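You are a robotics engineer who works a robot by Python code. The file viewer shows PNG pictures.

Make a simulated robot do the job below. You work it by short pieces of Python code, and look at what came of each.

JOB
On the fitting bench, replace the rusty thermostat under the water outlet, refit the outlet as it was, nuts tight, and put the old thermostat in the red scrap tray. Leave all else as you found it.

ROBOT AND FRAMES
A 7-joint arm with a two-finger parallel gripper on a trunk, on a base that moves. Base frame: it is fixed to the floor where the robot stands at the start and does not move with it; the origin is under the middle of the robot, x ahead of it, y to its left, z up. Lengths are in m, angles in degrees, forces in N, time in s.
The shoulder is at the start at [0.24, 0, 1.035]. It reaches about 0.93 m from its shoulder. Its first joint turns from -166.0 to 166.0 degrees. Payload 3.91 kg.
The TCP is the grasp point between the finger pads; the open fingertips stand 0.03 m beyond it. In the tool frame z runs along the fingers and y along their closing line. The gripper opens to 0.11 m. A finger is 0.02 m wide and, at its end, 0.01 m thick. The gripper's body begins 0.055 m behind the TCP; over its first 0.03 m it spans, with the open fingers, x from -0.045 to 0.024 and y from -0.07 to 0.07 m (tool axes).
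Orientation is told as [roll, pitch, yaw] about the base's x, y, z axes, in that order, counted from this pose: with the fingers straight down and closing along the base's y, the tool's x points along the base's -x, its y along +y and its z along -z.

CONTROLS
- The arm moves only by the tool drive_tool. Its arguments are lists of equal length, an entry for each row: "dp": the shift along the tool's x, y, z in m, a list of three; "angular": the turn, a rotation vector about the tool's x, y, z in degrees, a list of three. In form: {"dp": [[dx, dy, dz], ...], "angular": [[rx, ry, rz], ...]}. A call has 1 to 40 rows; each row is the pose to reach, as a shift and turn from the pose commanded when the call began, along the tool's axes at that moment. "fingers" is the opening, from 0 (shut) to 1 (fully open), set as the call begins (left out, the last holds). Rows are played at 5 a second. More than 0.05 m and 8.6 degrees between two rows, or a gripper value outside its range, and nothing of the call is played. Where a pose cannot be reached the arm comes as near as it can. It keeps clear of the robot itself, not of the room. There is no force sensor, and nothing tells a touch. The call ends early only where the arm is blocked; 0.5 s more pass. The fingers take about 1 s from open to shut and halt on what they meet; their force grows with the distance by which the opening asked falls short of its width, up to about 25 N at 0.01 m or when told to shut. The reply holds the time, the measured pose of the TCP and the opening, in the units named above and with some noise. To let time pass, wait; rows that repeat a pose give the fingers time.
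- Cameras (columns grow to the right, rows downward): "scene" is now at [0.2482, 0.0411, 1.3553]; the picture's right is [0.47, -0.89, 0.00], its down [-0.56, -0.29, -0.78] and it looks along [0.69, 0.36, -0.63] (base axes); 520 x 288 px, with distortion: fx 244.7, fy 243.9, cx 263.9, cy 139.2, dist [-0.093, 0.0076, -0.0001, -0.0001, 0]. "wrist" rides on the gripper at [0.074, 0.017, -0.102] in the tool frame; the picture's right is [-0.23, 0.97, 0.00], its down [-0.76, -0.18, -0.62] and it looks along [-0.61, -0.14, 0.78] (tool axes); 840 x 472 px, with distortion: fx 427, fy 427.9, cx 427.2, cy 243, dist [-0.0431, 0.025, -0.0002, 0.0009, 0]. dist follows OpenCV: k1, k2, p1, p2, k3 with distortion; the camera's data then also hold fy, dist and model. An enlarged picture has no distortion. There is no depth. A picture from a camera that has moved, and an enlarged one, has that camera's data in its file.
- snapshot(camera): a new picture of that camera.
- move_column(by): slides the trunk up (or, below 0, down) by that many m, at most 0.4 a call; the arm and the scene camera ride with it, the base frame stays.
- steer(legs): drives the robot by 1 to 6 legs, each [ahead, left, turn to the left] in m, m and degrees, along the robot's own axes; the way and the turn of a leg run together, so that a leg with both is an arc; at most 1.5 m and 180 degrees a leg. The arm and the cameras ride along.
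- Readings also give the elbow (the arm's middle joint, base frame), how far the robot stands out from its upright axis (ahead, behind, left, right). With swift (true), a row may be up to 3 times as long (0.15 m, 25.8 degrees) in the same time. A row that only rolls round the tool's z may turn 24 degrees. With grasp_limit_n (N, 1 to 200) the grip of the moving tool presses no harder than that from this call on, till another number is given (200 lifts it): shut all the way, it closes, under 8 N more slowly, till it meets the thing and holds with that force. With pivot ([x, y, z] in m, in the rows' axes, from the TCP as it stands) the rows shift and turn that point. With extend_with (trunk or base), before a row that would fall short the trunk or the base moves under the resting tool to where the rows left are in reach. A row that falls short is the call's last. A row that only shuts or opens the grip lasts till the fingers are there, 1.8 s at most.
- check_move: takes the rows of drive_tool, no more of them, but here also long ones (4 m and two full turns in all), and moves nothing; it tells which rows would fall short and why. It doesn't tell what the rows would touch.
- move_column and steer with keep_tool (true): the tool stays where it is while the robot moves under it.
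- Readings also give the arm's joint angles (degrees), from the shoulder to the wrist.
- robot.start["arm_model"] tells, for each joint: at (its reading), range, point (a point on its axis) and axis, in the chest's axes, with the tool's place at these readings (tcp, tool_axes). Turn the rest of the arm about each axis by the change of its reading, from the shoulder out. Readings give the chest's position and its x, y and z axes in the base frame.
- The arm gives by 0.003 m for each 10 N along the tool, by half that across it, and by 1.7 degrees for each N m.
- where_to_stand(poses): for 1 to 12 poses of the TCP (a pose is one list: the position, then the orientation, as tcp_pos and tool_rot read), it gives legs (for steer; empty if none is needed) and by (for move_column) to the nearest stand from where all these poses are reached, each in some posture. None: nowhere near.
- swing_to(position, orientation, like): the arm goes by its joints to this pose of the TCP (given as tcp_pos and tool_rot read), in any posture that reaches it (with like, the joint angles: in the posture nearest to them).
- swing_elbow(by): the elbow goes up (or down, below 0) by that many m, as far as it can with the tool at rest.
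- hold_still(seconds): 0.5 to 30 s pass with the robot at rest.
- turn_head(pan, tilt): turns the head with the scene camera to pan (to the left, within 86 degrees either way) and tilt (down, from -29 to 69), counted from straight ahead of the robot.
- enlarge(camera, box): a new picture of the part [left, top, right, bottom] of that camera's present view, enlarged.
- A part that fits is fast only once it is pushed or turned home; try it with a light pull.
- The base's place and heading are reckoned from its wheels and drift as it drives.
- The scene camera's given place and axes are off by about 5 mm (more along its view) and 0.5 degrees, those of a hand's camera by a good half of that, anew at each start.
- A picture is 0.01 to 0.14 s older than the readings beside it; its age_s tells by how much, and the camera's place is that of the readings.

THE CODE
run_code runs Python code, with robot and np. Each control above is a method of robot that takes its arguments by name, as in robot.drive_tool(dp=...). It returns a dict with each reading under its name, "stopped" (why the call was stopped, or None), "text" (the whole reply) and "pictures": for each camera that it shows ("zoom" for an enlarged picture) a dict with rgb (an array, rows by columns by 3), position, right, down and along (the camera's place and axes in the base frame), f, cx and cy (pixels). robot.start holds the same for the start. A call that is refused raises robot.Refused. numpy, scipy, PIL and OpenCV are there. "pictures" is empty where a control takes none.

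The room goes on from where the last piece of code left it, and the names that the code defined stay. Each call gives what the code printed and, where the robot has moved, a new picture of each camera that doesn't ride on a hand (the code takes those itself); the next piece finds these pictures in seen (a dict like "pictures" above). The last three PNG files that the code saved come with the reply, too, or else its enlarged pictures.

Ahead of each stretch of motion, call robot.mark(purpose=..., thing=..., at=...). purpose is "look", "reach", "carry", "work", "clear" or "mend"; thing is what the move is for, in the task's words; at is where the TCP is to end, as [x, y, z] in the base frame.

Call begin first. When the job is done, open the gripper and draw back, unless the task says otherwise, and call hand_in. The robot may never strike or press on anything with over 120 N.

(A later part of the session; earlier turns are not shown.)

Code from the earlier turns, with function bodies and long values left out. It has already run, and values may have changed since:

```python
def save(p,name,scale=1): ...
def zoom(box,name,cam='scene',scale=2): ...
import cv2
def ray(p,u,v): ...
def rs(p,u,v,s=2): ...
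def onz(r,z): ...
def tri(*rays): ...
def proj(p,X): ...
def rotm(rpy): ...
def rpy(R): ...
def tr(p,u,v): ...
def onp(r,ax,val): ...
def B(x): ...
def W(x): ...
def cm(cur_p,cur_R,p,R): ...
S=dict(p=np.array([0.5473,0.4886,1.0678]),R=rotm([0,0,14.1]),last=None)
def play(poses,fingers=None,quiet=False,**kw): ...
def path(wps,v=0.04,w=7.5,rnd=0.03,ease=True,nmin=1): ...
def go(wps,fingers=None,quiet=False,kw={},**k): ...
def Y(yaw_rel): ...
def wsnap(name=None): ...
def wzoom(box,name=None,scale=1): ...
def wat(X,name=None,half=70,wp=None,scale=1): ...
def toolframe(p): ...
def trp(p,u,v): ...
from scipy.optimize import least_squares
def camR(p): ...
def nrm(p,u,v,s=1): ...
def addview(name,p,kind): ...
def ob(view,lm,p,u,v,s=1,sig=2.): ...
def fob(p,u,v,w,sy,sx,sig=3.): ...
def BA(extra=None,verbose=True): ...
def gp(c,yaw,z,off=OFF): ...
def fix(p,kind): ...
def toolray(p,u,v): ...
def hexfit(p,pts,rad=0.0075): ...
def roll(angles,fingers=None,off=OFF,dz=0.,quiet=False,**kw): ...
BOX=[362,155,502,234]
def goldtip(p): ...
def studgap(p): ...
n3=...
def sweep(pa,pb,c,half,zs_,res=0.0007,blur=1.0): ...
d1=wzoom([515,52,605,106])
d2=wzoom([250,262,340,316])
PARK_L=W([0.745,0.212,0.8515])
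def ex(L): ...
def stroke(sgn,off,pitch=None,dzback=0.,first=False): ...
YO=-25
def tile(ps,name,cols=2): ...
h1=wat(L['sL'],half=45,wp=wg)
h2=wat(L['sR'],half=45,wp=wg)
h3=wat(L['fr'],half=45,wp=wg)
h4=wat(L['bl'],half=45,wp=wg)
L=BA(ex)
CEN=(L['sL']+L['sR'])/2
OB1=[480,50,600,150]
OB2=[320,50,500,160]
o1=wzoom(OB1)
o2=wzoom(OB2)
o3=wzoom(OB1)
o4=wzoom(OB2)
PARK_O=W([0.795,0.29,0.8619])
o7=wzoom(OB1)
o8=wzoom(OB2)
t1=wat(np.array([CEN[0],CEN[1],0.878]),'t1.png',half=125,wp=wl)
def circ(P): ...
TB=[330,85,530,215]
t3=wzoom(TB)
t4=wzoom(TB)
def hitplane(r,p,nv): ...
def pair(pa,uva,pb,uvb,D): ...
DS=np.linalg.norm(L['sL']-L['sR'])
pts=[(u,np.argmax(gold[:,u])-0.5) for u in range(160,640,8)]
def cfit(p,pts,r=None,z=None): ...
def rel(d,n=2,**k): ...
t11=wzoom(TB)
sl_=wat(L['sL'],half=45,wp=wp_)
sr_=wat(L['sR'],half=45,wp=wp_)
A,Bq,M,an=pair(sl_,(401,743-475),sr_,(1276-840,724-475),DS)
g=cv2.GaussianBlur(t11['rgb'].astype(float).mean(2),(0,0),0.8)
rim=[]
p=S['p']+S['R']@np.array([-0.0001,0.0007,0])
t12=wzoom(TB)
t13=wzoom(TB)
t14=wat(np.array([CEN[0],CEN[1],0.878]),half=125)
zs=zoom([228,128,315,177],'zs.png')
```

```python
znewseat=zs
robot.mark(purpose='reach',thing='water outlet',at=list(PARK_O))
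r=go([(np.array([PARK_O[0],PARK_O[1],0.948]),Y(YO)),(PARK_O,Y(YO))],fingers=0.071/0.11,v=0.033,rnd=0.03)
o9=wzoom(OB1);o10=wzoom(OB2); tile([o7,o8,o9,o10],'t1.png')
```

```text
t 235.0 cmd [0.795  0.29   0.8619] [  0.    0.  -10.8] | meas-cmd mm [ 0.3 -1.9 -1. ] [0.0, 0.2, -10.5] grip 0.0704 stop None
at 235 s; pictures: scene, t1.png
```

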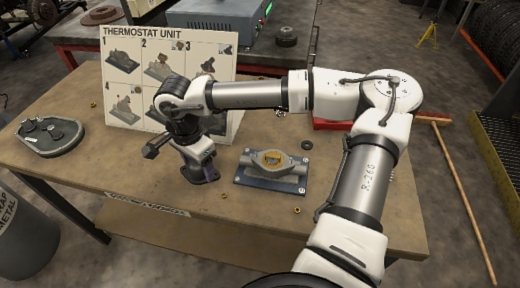

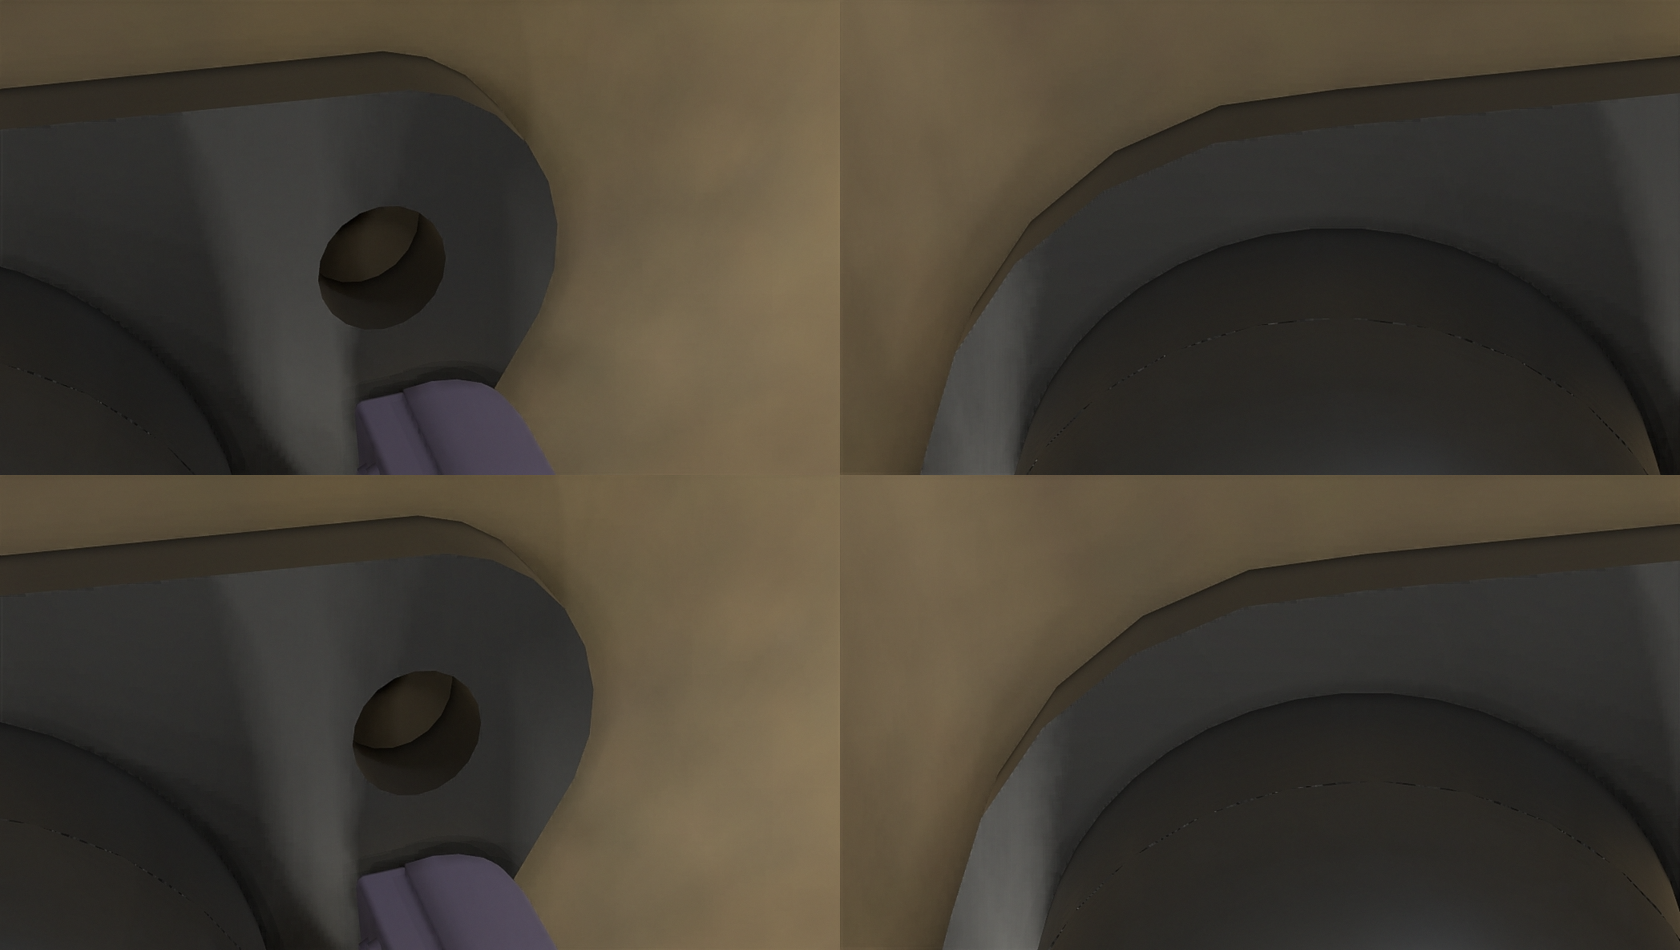

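```python
dlt=onp(toolray(o9,417,733-475),2,0.033)-onp(toolray(o7,382,267.5),2,0.033);print(dlt)
r=rel([dlt[0],dlt[1]*0.85,0],1)
r=play([(S['p'],S['R'])],fingers=0)
o11=wzoom(OB1);o12=wzoom(OB2); tile([o3,o4,o11,o12],'t1.png')
```

```text
[0.0001 0.0024 0.    ]
t 235.6 cmd [0.7957 0.2919 0.8619] [  0.    0.  -10.8] | meas-cmd mm [-0.6 -1.1  0. ] [0.1, 0.2, -10.6] grip 0.0704 stop None
t 237.0 cmd [0.7957 0.2919 0.8619] [  0.    0.  -10.8] | meas-cmd mm [-0.7 -1.2  0. ] [0.0, 0.1, -10.5] grip 0.0541 stop None
at 237 s; pictures: scene, t1.png
```

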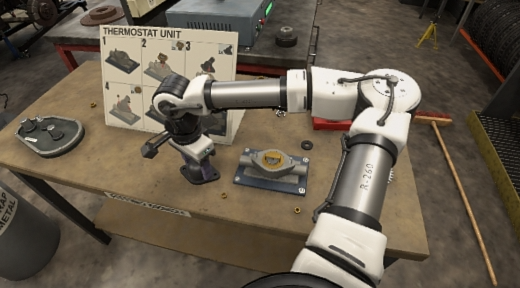

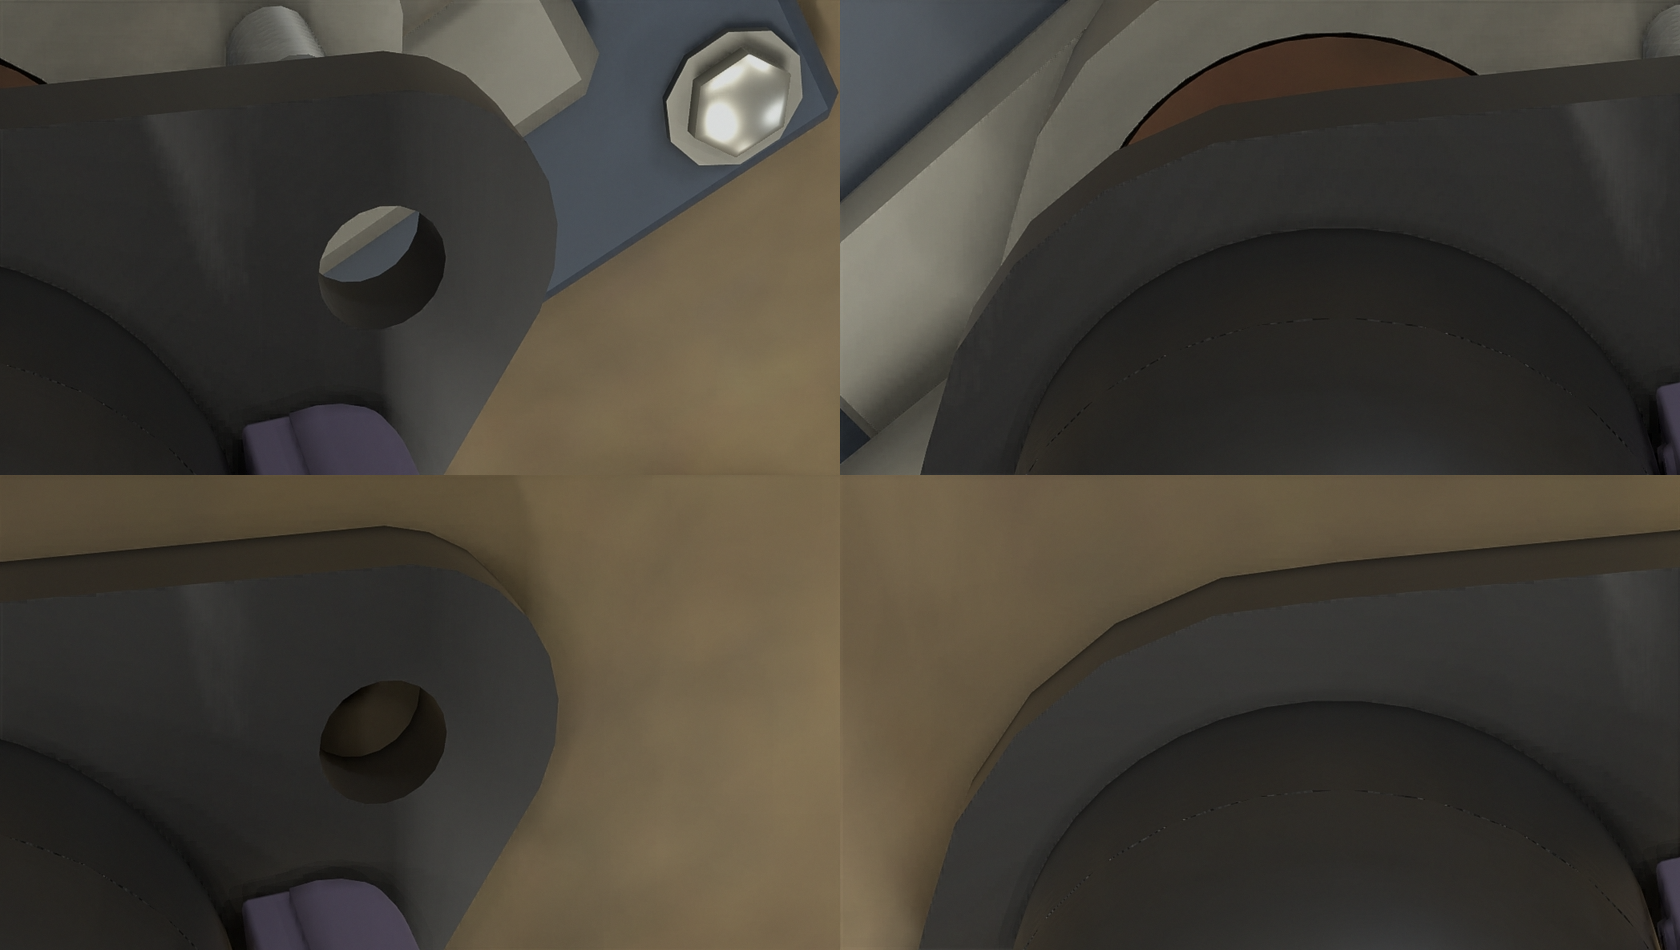

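```python
FIT=W([0.8405,0.1083,0.9127])
robot.mark(purpose='carry',thing='water outlet onto its studs',at=list(FIT))
rows=path([(np.array([S['p'][0],S['p'][1],0.957]),Y(YO)),(FIT+[0,0,0.045],Y(YO)),(FIT+[0,0,0.0205],Y(YO))],v=0.028,rnd=0.03)
print(np.round([B(a) for a,b in rows],3))
r=play(rows)
def ocheck():
    wq=wsnap('w.png'); a=wzoom(OB1); b=wat(L['fr'],half=45,wp=wq); c=wat(L['bl'],half=45,wp=wq); d=wzoom(OB2); tile([a,d,b,c],'t1.png'); z=zoom([243,138,301,171],'zs.png'); return wq,a,b,c,z
wq,q1,q2,q3,qz=ocheck()
```

```text
[[0.796 0.292 0.877]
 [0.796 0.292 0.905]
 [0.796 0.292 0.932]
 [0.799 0.278 0.954]
 [0.806 0.252 0.957]
 [0.812 0.225 0.957]
 [0.819 0.198 0.957]
 [0.825 0.171 0.957]
 [0.832 0.145 0.958]
 [0.838 0.118 0.958]
 [0.84  0.108 0.943]
 [0.84  0.108 0.933]]
t 239.9 cmd [0.8405 0.1083 0.9332] [  0.    0.  -10.8] | meas-cmd mm [ 0.6  0.6 -0.8] [0.0, 0.2, -10.6] grip 0.0541 stop None
at 240 s; pictures: scene, w.png, t1.png, zs.png
```

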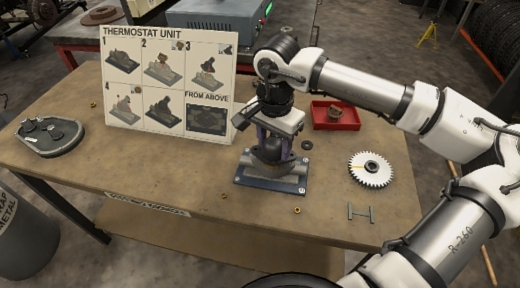

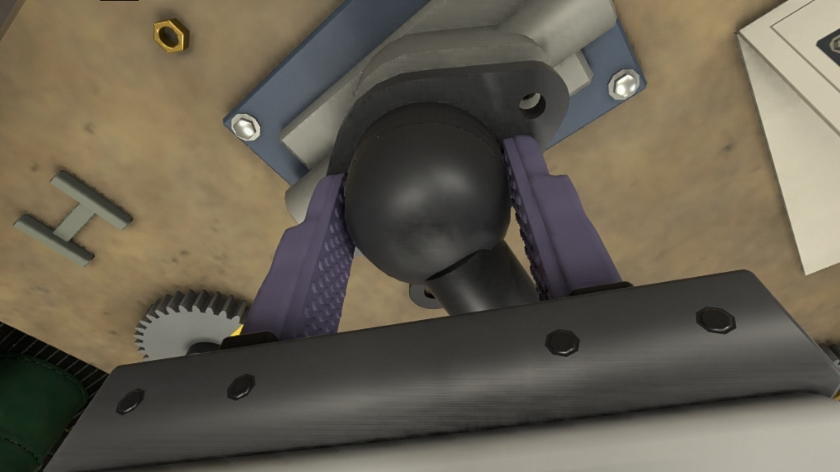

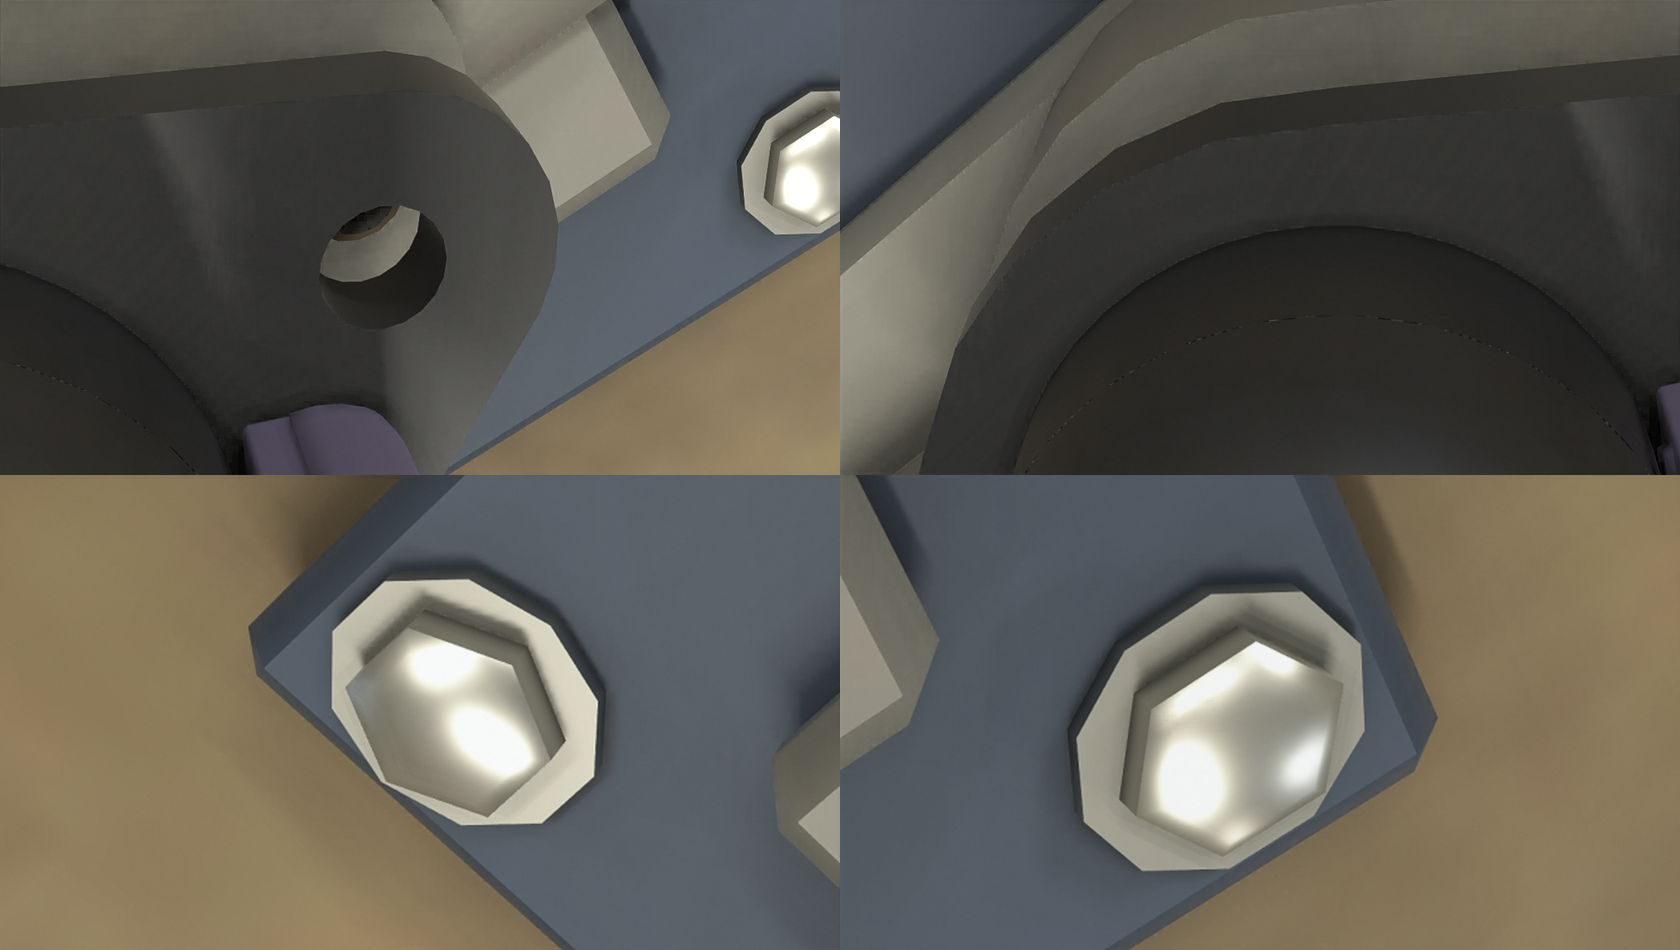

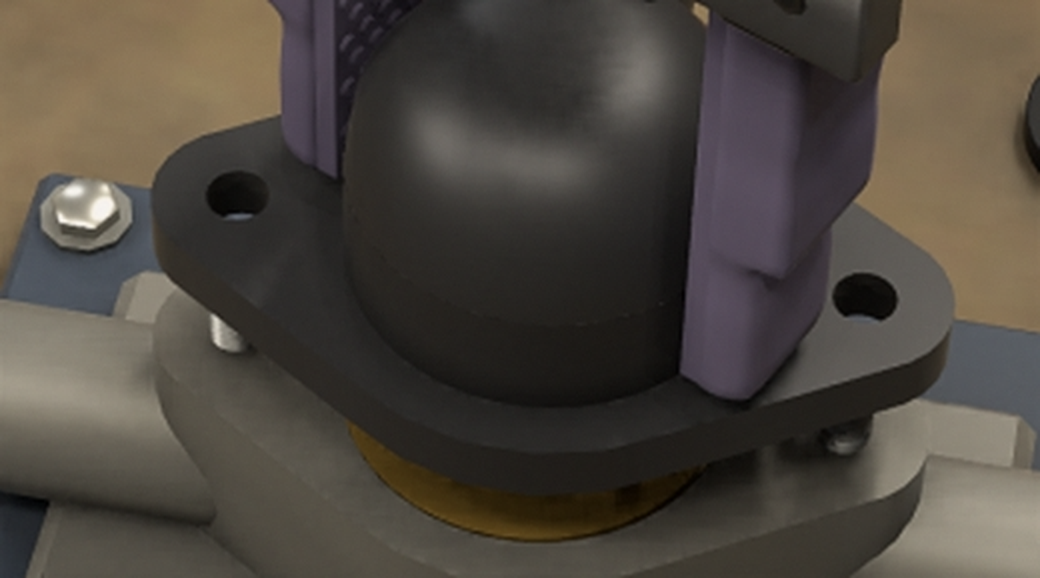

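```python
def locate(pa,uva,la,pb,uvb,lb):
    A,Bq,M,an=pair(pa,uva,pb,uvb,np.linalg.norm(L[la]-L[lb]))
    # rigid map base -> tool (z flipped)
    wa_,wb_=L[la],L[lb]; e=(wa_-wb_)/np.linalg.norm(wa_-wb_); et=(A-Bq)/np.linalg.norm(A-Bq)
    Mw=np.array([e,np.cross([0,0,1],e),[0,0,1]]).T; Mt=np.array([et,np.cross([0,0,-1],et),[0,0,-1]]).T
    return lambda X: M+Mt@Mw.T@(X-(wa_+wb_)/2)
fr_=np.mean([(409,628),(512,665),(550,761),(487,816),(384,780),(346,687)],0)-[0,475]
bl_=np.mean([(1256,641),(1343,683),(1326,792),(1225,855),(1137,815),(1151,708)],0)-[840,475]
T=locate(q2,fr_,'fr',q3,bl_,'bl'); print('studs in tool',T(L['sL']),T(L['sR']))
# same method on the earlier view in which the studs were seen directly
T0=locate(h3,np.mean([(411,615),(507,652),(542,742),(481,797),(385,763),(350,674)],0)-[0,475],'fr',h4,np.mean([(1251,618),(1333,657),(1318,760),(1226,819),(1143,782),(1154,681)],0)-[840,475],'bl')
print('check',T0(L['sL']),T0(L['sR']),pair(h1,(415,253),h2,(456,209.5),DS))
for zt_ in (0.032,0.033,0.034): print('hole',onp(toolray(q1,383,267),2,zt_),cfit(q1,[(383,207),(420,212),(446,255),(430,305),(375,329),(335,315),(320,277),(342,228)],z=zt_)[0])
zq=fix(qz,'s')
for z in (0.899,0.900,0.901): print(z,B(onz(rs(zq,237,195),z)),B(onz(rs(zq,865,297),z)))
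print(B(onz(rs(zq,87,204),L['bl'][2])),B(L['bl']),B(L['sL']),B(L['sR']))
```

```text
studs in tool [0.019  0.0396 0.0444] [-0.017  -0.0386  0.0444]
check [0.0185 0.0384 0.0619] [-0.0176 -0.0397  0.062 ] (array([0.0183, 0.0385, 0.0621]), array([-0.0177, -0.0397,  0.0621]), array([ 0.0003, -0.0006,  0.0621]), np.float64(24.671849493444498))
hole [0.0183 0.0391 0.032 ] [0.0181 0.0391 0.0044]
hole [0.0178 0.0393 0.033 ] [0.0177 0.0393 0.0044]
hole [0.0174 0.0394 0.034 ] [0.0173 0.0394 0.0044]
0.899 [0.8429 0.1517 0.899 ] [0.8426 0.0652 0.899 ]
0.9 [0.842  0.1515 0.9   ] [0.8417 0.0652 0.9   ]
0.901 [0.8412 0.1513 0.901 ] [0.8409 0.0652 0.901 ]
[0.8889 0.1887 0.8355] [0.8889 0.1889 0.8355] [0.8408 0.1522 0.8881] [0.8407 0.0662 0.888 ]
at 240 s; pictures: none, as the robot has not moved
```

```python
p=S['p']+W([-0.0008,0.0007,0])
r=play([(p+[0,0,-h],S['R']) for h in (0.0005,0.002,0.0045,0.008)])
wq,q1,q2,q3,qz=ocheck()
```

```text
t 241.1 cmd [0.8397 0.109  0.9252] [  0.    0.  -10.8] | meas-cmd mm [1.5 0.9 0.3] [0.0, 0.1, -10.4] grip 0.0541 stop None
at 241 s; pictures: scene, w.png, t1.png, zs.png
```

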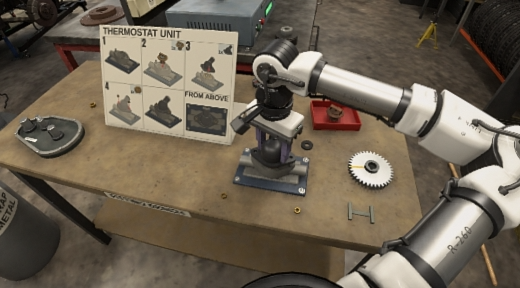

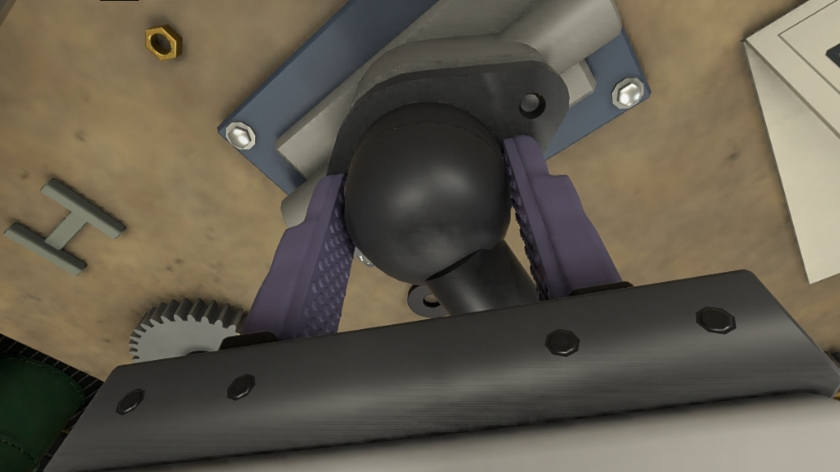

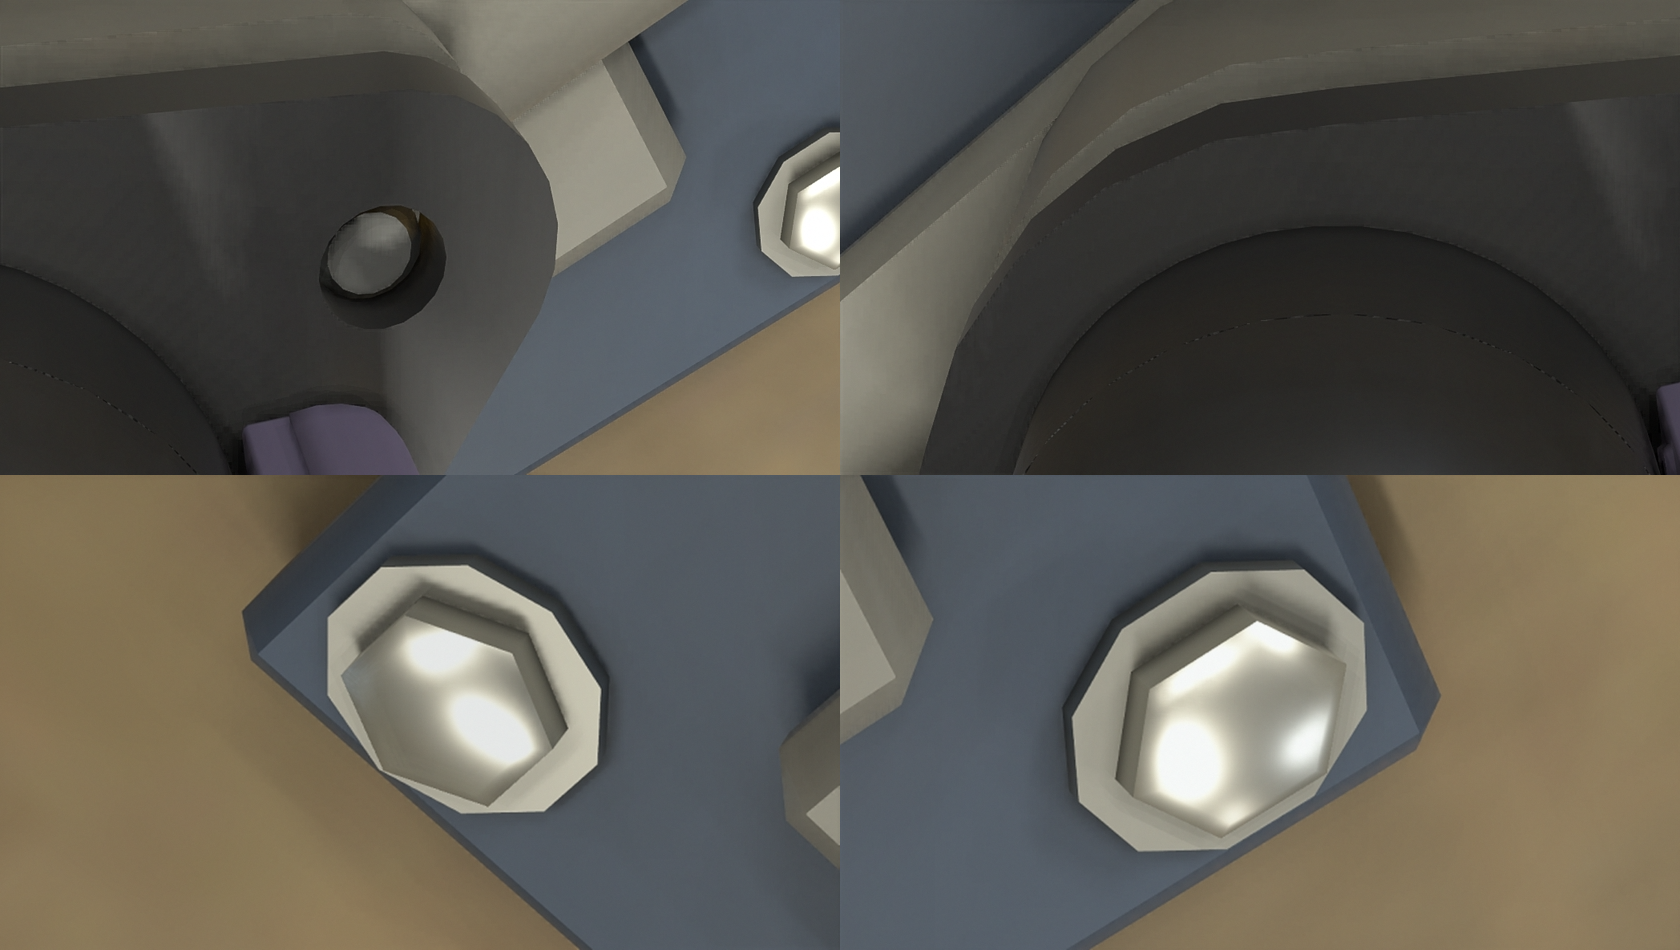

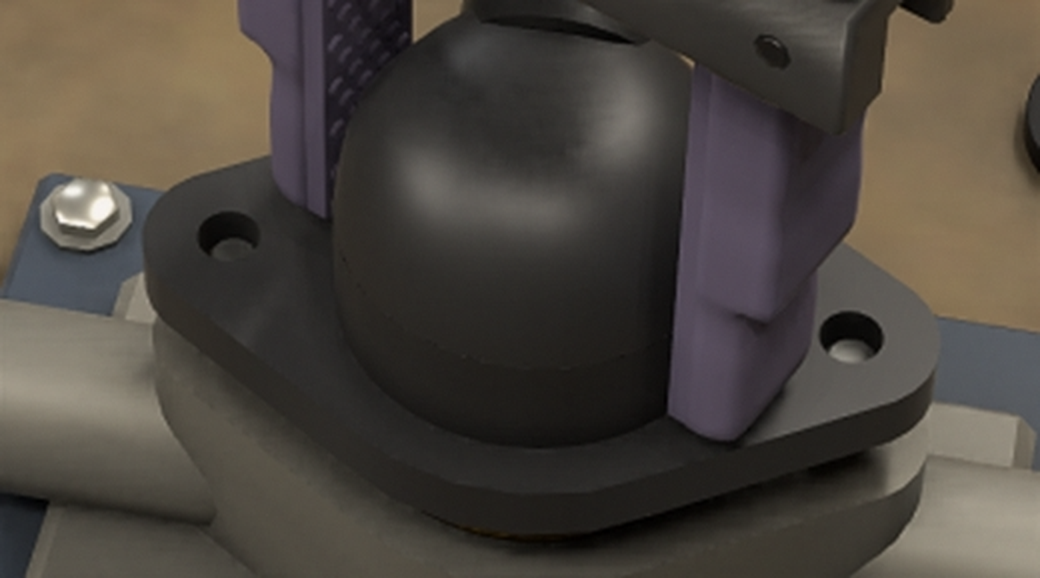

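```python
robot.mark(purpose='work',thing='water outlet onto the housing',at=list(W([0.8397,0.1086,0.9115])))
p=S['p']+W([0,-0.0004,0])
r=play([(np.array([p[0],p[1],z]),S['R']) for z in (0.9225,0.9185,0.915,0.9128,0.9115)])
q1=wzoom(OB1);q4=wzoom(OB2); tile([o1,o2,q1,q4],'t1.png'); zs=zoom([228,128,315,177],'zs.png')
```

```text
t 242.2 cmd [0.8397 0.1086 0.9115] [  0.    0.  -10.8] | meas-cmd mm [-0.7  0.5  1.8] [0.0, 0.2, -10.5] grip 0.0541 stop None
at 242 s; pictures: scene, t1.png, zs.png
```

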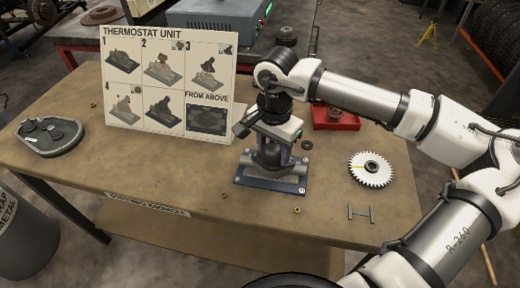

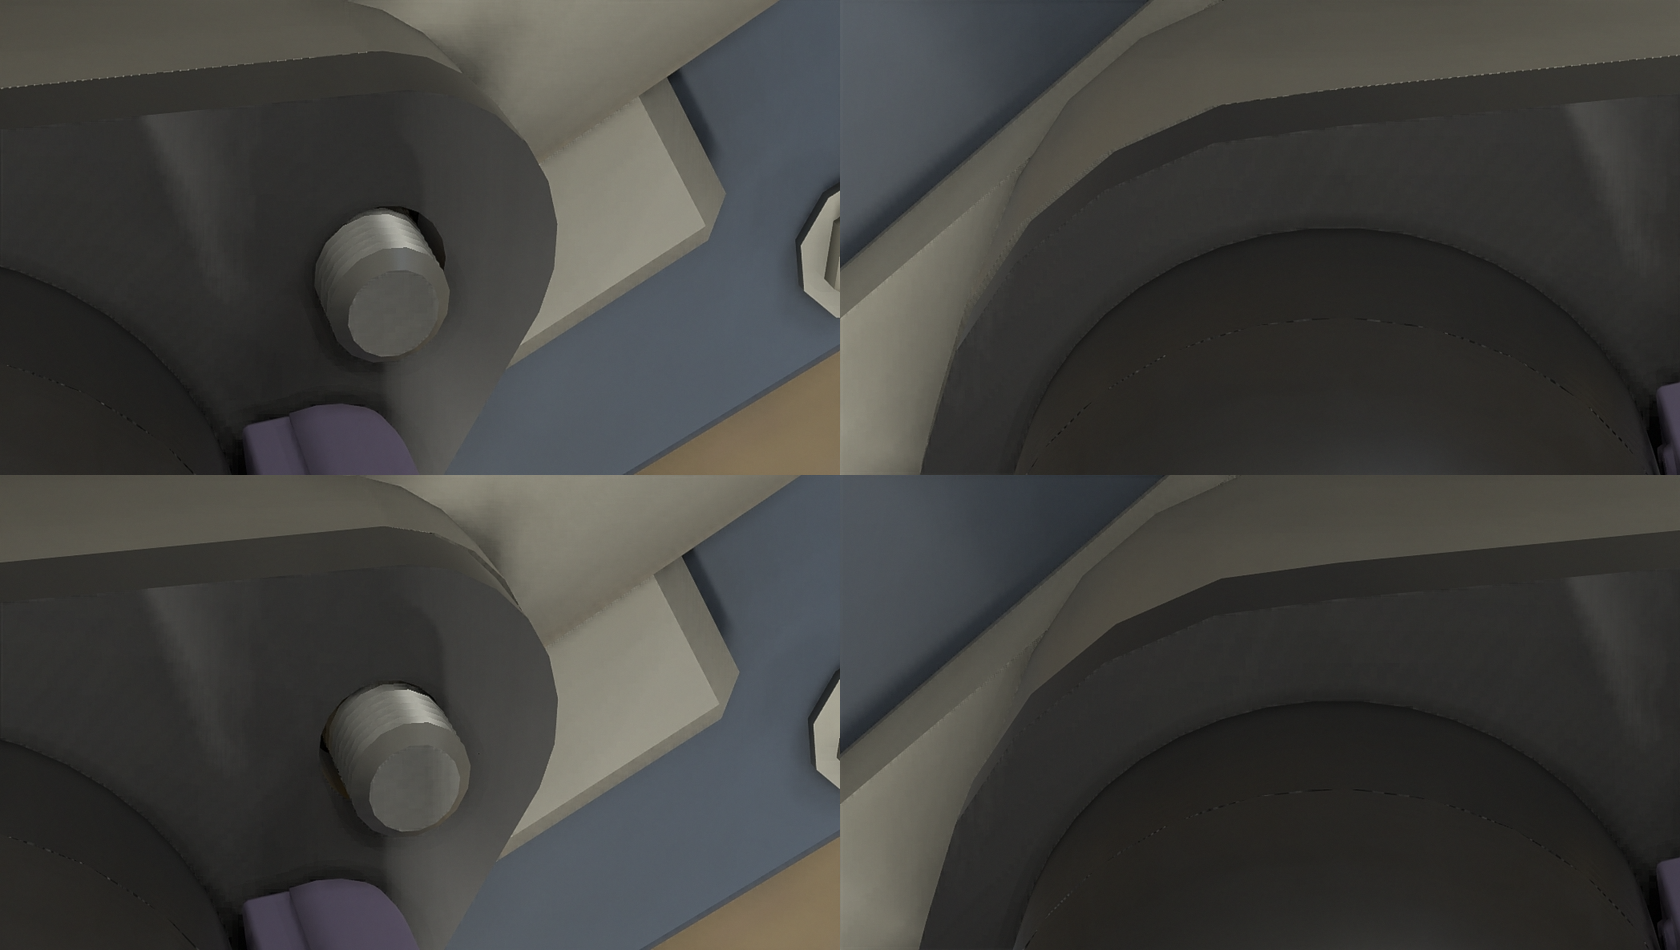

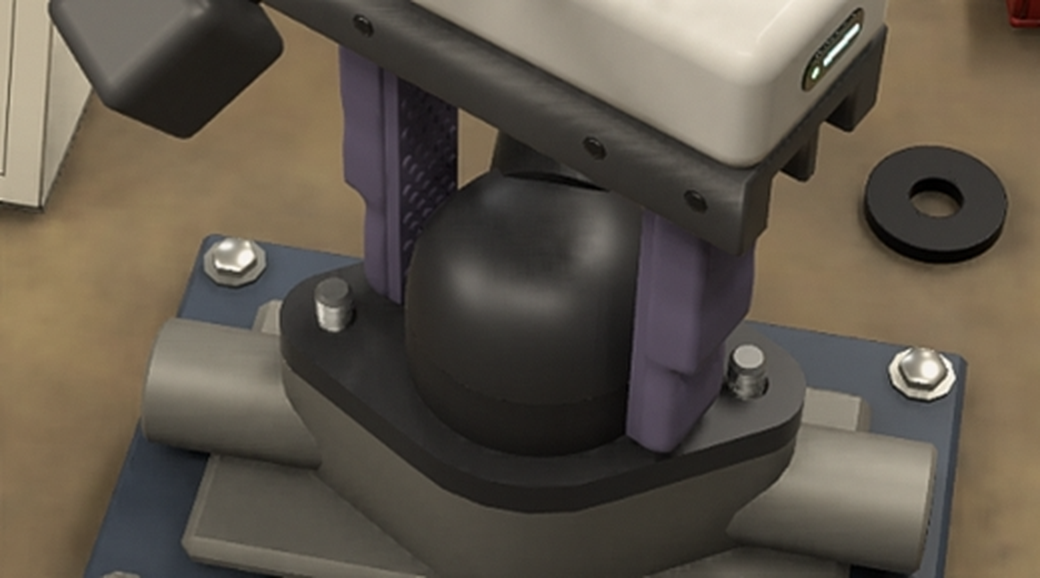

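```python
robot.mark(purpose='clear',thing='water outlet',at=list(S['p']+[0,0,0.052]))
r=play([(S['p']+[0,0,h],S['R']) for h in (0,0.008,0.026,0.044,0.052)],fingers=0.070/0.11)
zseat=zoom([228,128,315,177],'zs.png')
robot.mark(purpose='reach',thing='left nut',at=list(PARK_L))
r=go([(PARK_L+[0,0,0.105],Y(-55)),(PARK_L+[0,0,0.017],Y(-60))],fingers=0.022/0.11,v=0.035,rnd=0.045)
k1=wzoom([355,125,495,204],'k1.png')
```

```text
t 244.0 cmd [0.8397 0.1086 0.9635] [  0.    0.  -10.8] | meas-cmd mm [0.4 0.5 1.1] [0.0, 0.2, -10.5] grip 0.0704 stop None
t 245.9 cmd [0.745  0.212  0.8685] [  0.    0.  -45.8] | meas-cmd mm [-0.3 -0.7 -0.6] [0.0, -0.1, -45.5] grip 0.0222 stop None
at 246 s; pictures: scene, zs.png, k1.png
```

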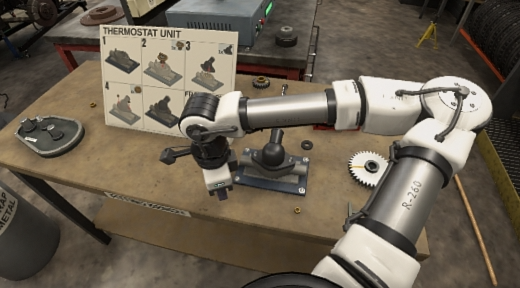

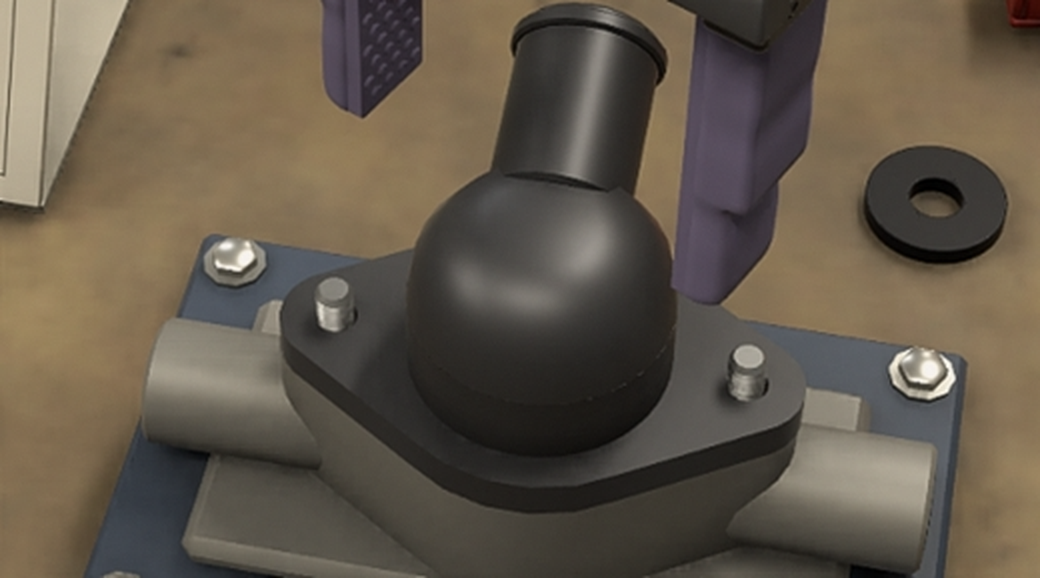

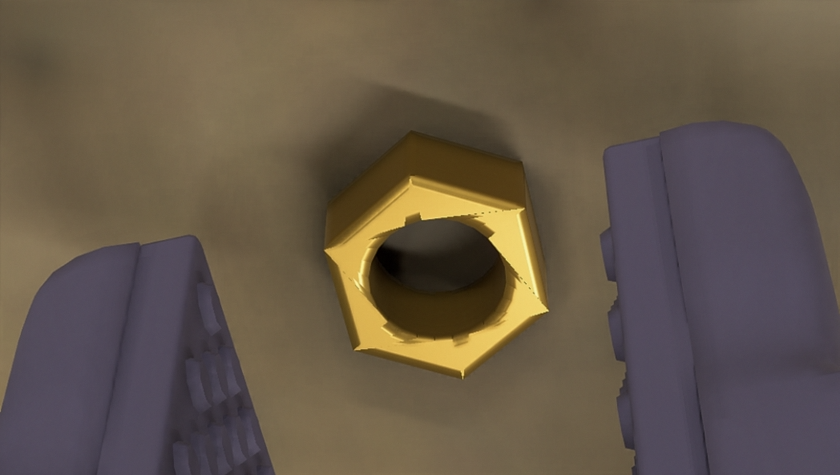

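```python
def hexz(p,pts,z):
    P=np.array([onp(toolray(p,*q),2,z) for q in pts]);c=P.mean(0);return c,np.linalg.norm(P-c,axis=1).mean()
pts=[(411,177),(525,208),(549,311),(463,378),(355,350),(324,250)]
print(hexfit(k1,pts)); c,rad=hexz(k1,pts,0.0412);print(c,rad)
p=S['p']+S['R']@np.array([c[0]+0.003,c[1],0]);p[2]=0.8507
r=go([(p,S['R'])],v=0.008)
k2=wzoom(BOX)
r=play([(S['p'],S['R'])],fingers=0)
k3=wzoom(BOX); tile([k2,k3],'t1.png')
```

```text
(array([-0.0027, -0.0006,  0.0414]), np.float64(-0.1821138972780929), np.float64(0.036693008625219146))
[-0.0026 -0.0006  0.0412] 0.007490195334363164
t 247.1 cmd [0.7443 0.212  0.8507] [  0.    0.  -45.8] | meas-cmd mm [-1.1 -0.6  1.4] [0.0, -0.2, -45.6] grip 0.0222 stop None
t 247.9 cmd [0.7443 0.212  0.8507] [  0.    0.  -45.8] | meas-cmd mm [-1.1 -0.7  1.3] [0.0, -0.2, -45.6] grip 0.0123 stop None
at 248 s; pictures: scene, t1.png
```

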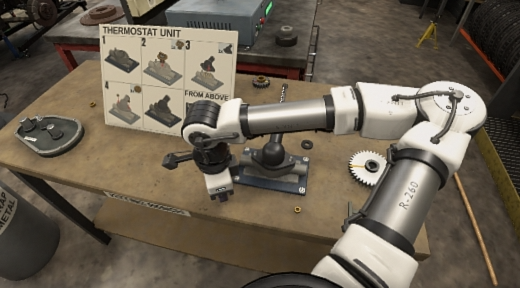

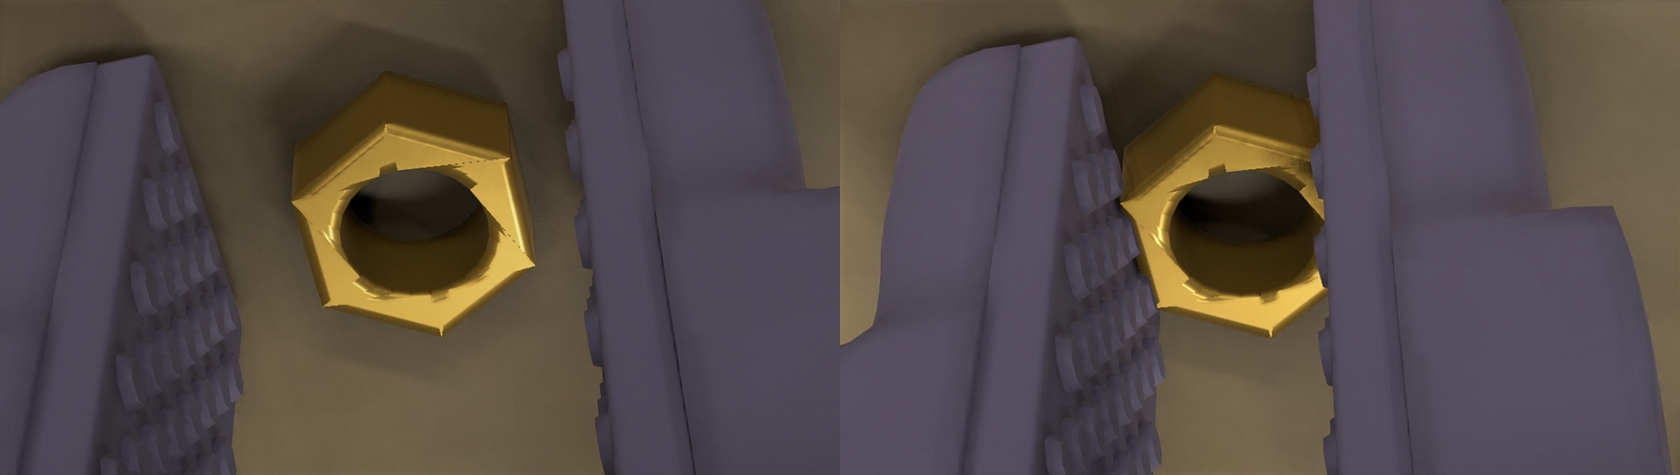

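```python
nh=hexfit(k3,[(375,125),None,None,(431,337),(318,308),(281,203)]);print(nh,hexfit(k2,[(386,124),(510,158),(536,266),(442,336),(324,306),(291,202)]))
pl,Rl=gp(L['sL'],-60,0.9222,off=0.0029)
robot.mark(purpose='carry',thing='left nut onto its stud',at=[pl[0],pl[1],0.915])
rows=path([(np.array([S['p'][0],S['p'][1],0.938]),Rl),(pl+[0,0,0.017],Rl),(pl,Rl)],v=0.028,rnd=0.03)
print(np.round([B(a) for a,b in rows],3))
r=play(rows)
def ncheck(box,la,lb):
    wq=wsnap('w.png'); a=wzoom(box); b=wat(L[la],half=45,wp=wq); c=wat(L[lb],half=45,wp=wq); z=robot.enlarge(camera='scene',box=[228,128,315,177])['pictures']['zoom']
    z2=dict(rgb=cv2.resize(z['rgb'],(840,475),interpolation=cv2.INTER_CUBIC)); tile([a,z2,b,c],'t1.png'); return a,b,c
m1,m2,m3=ncheck(BOX,'fr','bl')
```

```text
(array([-0.0028, -0.    ,  0.0251]), np.float64(-0.6018727601749347), np.float64(0.09663145871641171)) (array([-0.0026,  0.0006,  0.0246]), np.float64(-0.14440918741061282), np.float64(0.03567013857675503))
[[0.744 0.212 0.865]
 [0.744 0.212 0.891]
 [0.745 0.212 0.918]
 [0.759 0.203 0.936]
 [0.782 0.19  0.938]
 [0.804 0.176 0.939]
 [0.827 0.162 0.939]
 [0.839 0.155 0.931]
 [0.839 0.155 0.922]]
t 250.1 cmd [0.8393 0.1547 0.9222] [  0.    0.  -45.8] | meas-cmd mm [-0.2  1.5 -0.5] [0.0, -0.2, -45.6] grip 0.0123 stop None
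at 250 s; pictures: scene, w.png, t1.png
```

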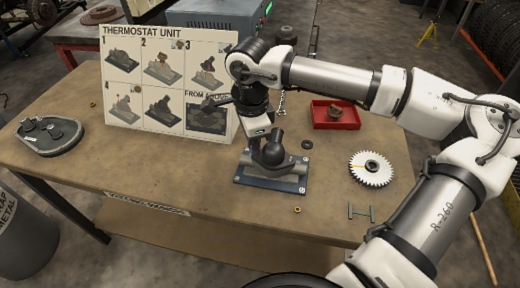

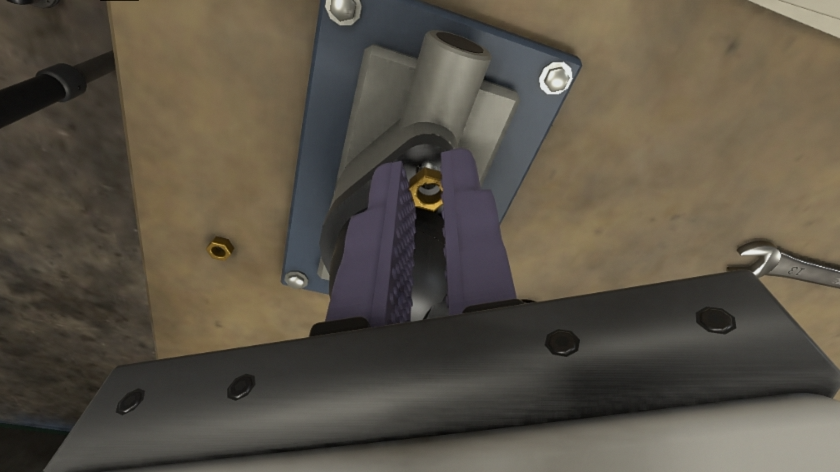

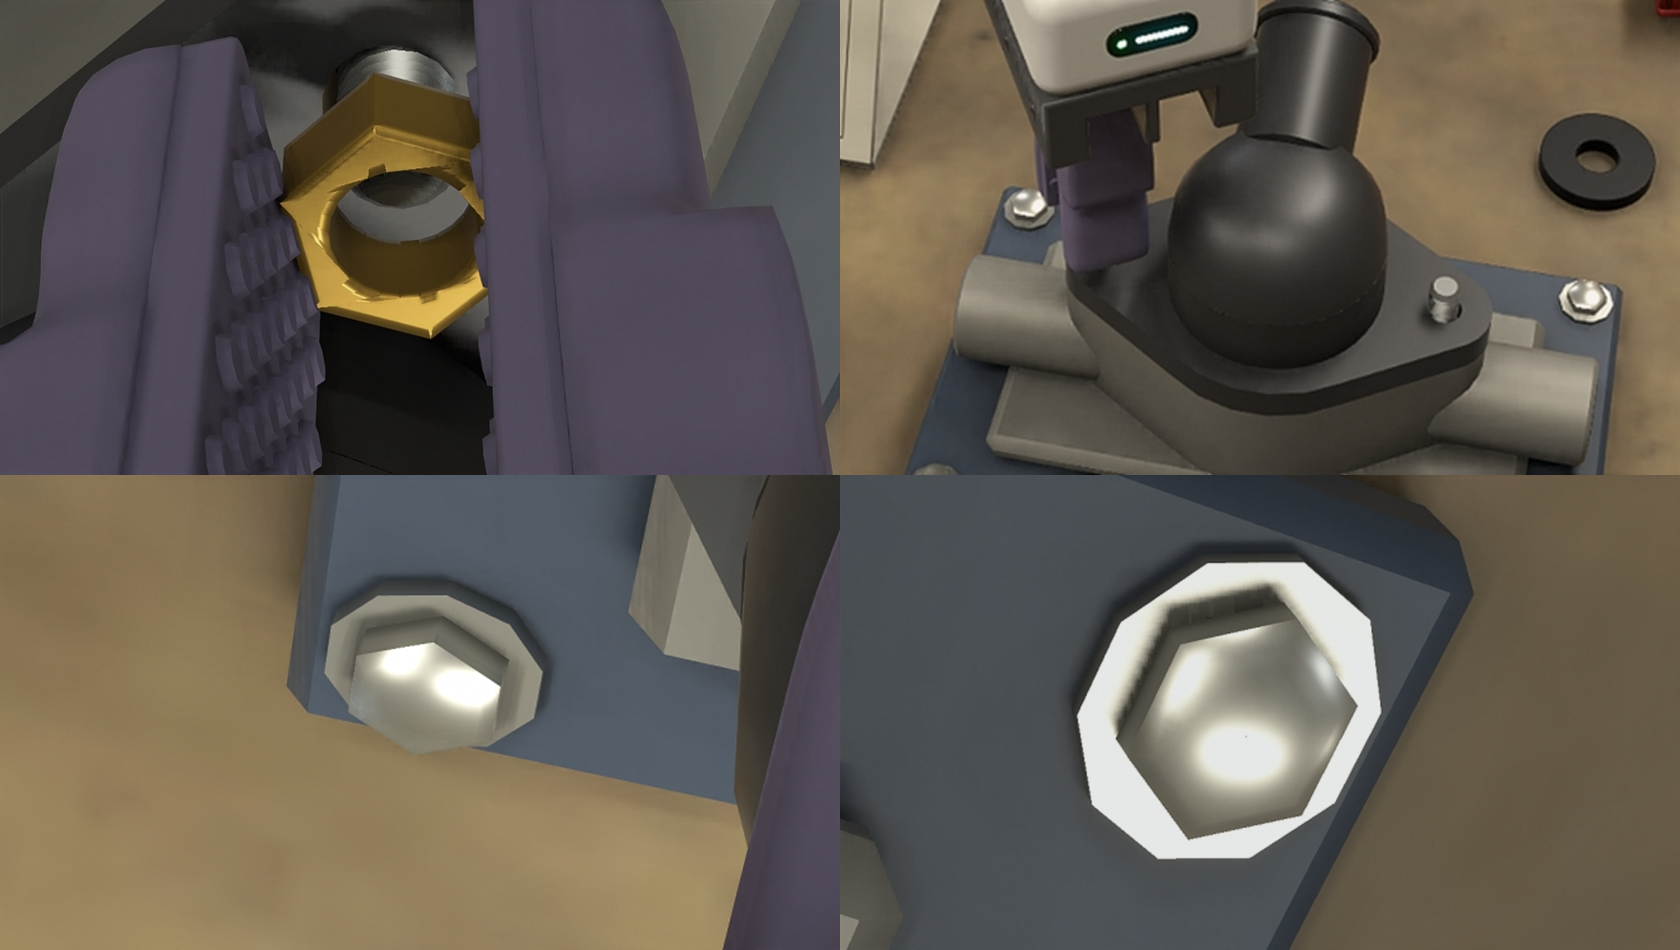

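```python
fr_=np.mean([(356,656),(433,642),(501,686),(494,740),(418,753),(349,711)],0)-[0,475]
bl_=np.mean([(1181,645),(1297,622),(1357,706),(1302,815),(1188,839),(1125,747)],0)-[840,475]
T=locate(m2,fr_,'fr',m3,bl_,'bl'); sT=T(L['sL']);print('stud by bolts',sT)
# the same on the view taken with the nut still on this stud
Td=locate(d2,np.mean([(345,201),(418,189),(484,230),(477,283),(404,295),(338,256)],0),'fr',d1,np.mean([(377,183),(491,160),(550,243),(496,348),(385,372),(323,283)],0),'bl');print('then',Td(L['sL']),hexfit(n3,[(377,134),None,None,(432,345),(314,316),(281,212)]))
rr=[toolray(m1,*q) for q in [(342,72),(365,53),(392,47),(425,53),(450,72)]]
for z in (sT[2]+0.008,):
    s=least_squares(lambda x:[1000*(np.linalg.norm(onp(q,2,z)[:2]-x)-0.004) for q in rr],[-0.003,0],x_scale=1e-3);print('stud foot',s.x)
print('far edge of tip',onp(toolray(m1,405,206),2,sT[2]))
```

```text
stud by bolts [-0.0033 -0.0006  0.0347]
then [-0.0023 -0.      0.0281] (array([-0.0029, -0.0001,  0.0244]), np.float64(-0.148811090054636), np.float64(0.04795331545129102))
stud foot [-0.0036 -0.0007]
far edge of tip [-0.0066 -0.0008  0.0347]
at 250 s; pictures: none, as the robot has not moved
```

```python
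p=S['p']+S['R']@np.array([-0.0008,-0.0007,0])
r=play([(p+[0,0,-h],S['R']) for h in (0.0005,0.0022,0.004,0.0058,0.0072)])
m4=wzoom(BOX,'m4.png');print(goldtip(m4),studgap(m4))
```

```text
t 251.2 cmd [0.8391 0.1537 0.915 ] [  0.    0.  -45.8] | meas-cmd mm [ 0.9 -0.2  2.1] [0.1, -0.2, -45.6] grip 0.0123 stop None
((429, 336), (374, 71)) 92
at 251 s; pictures: scene, m4.png
```

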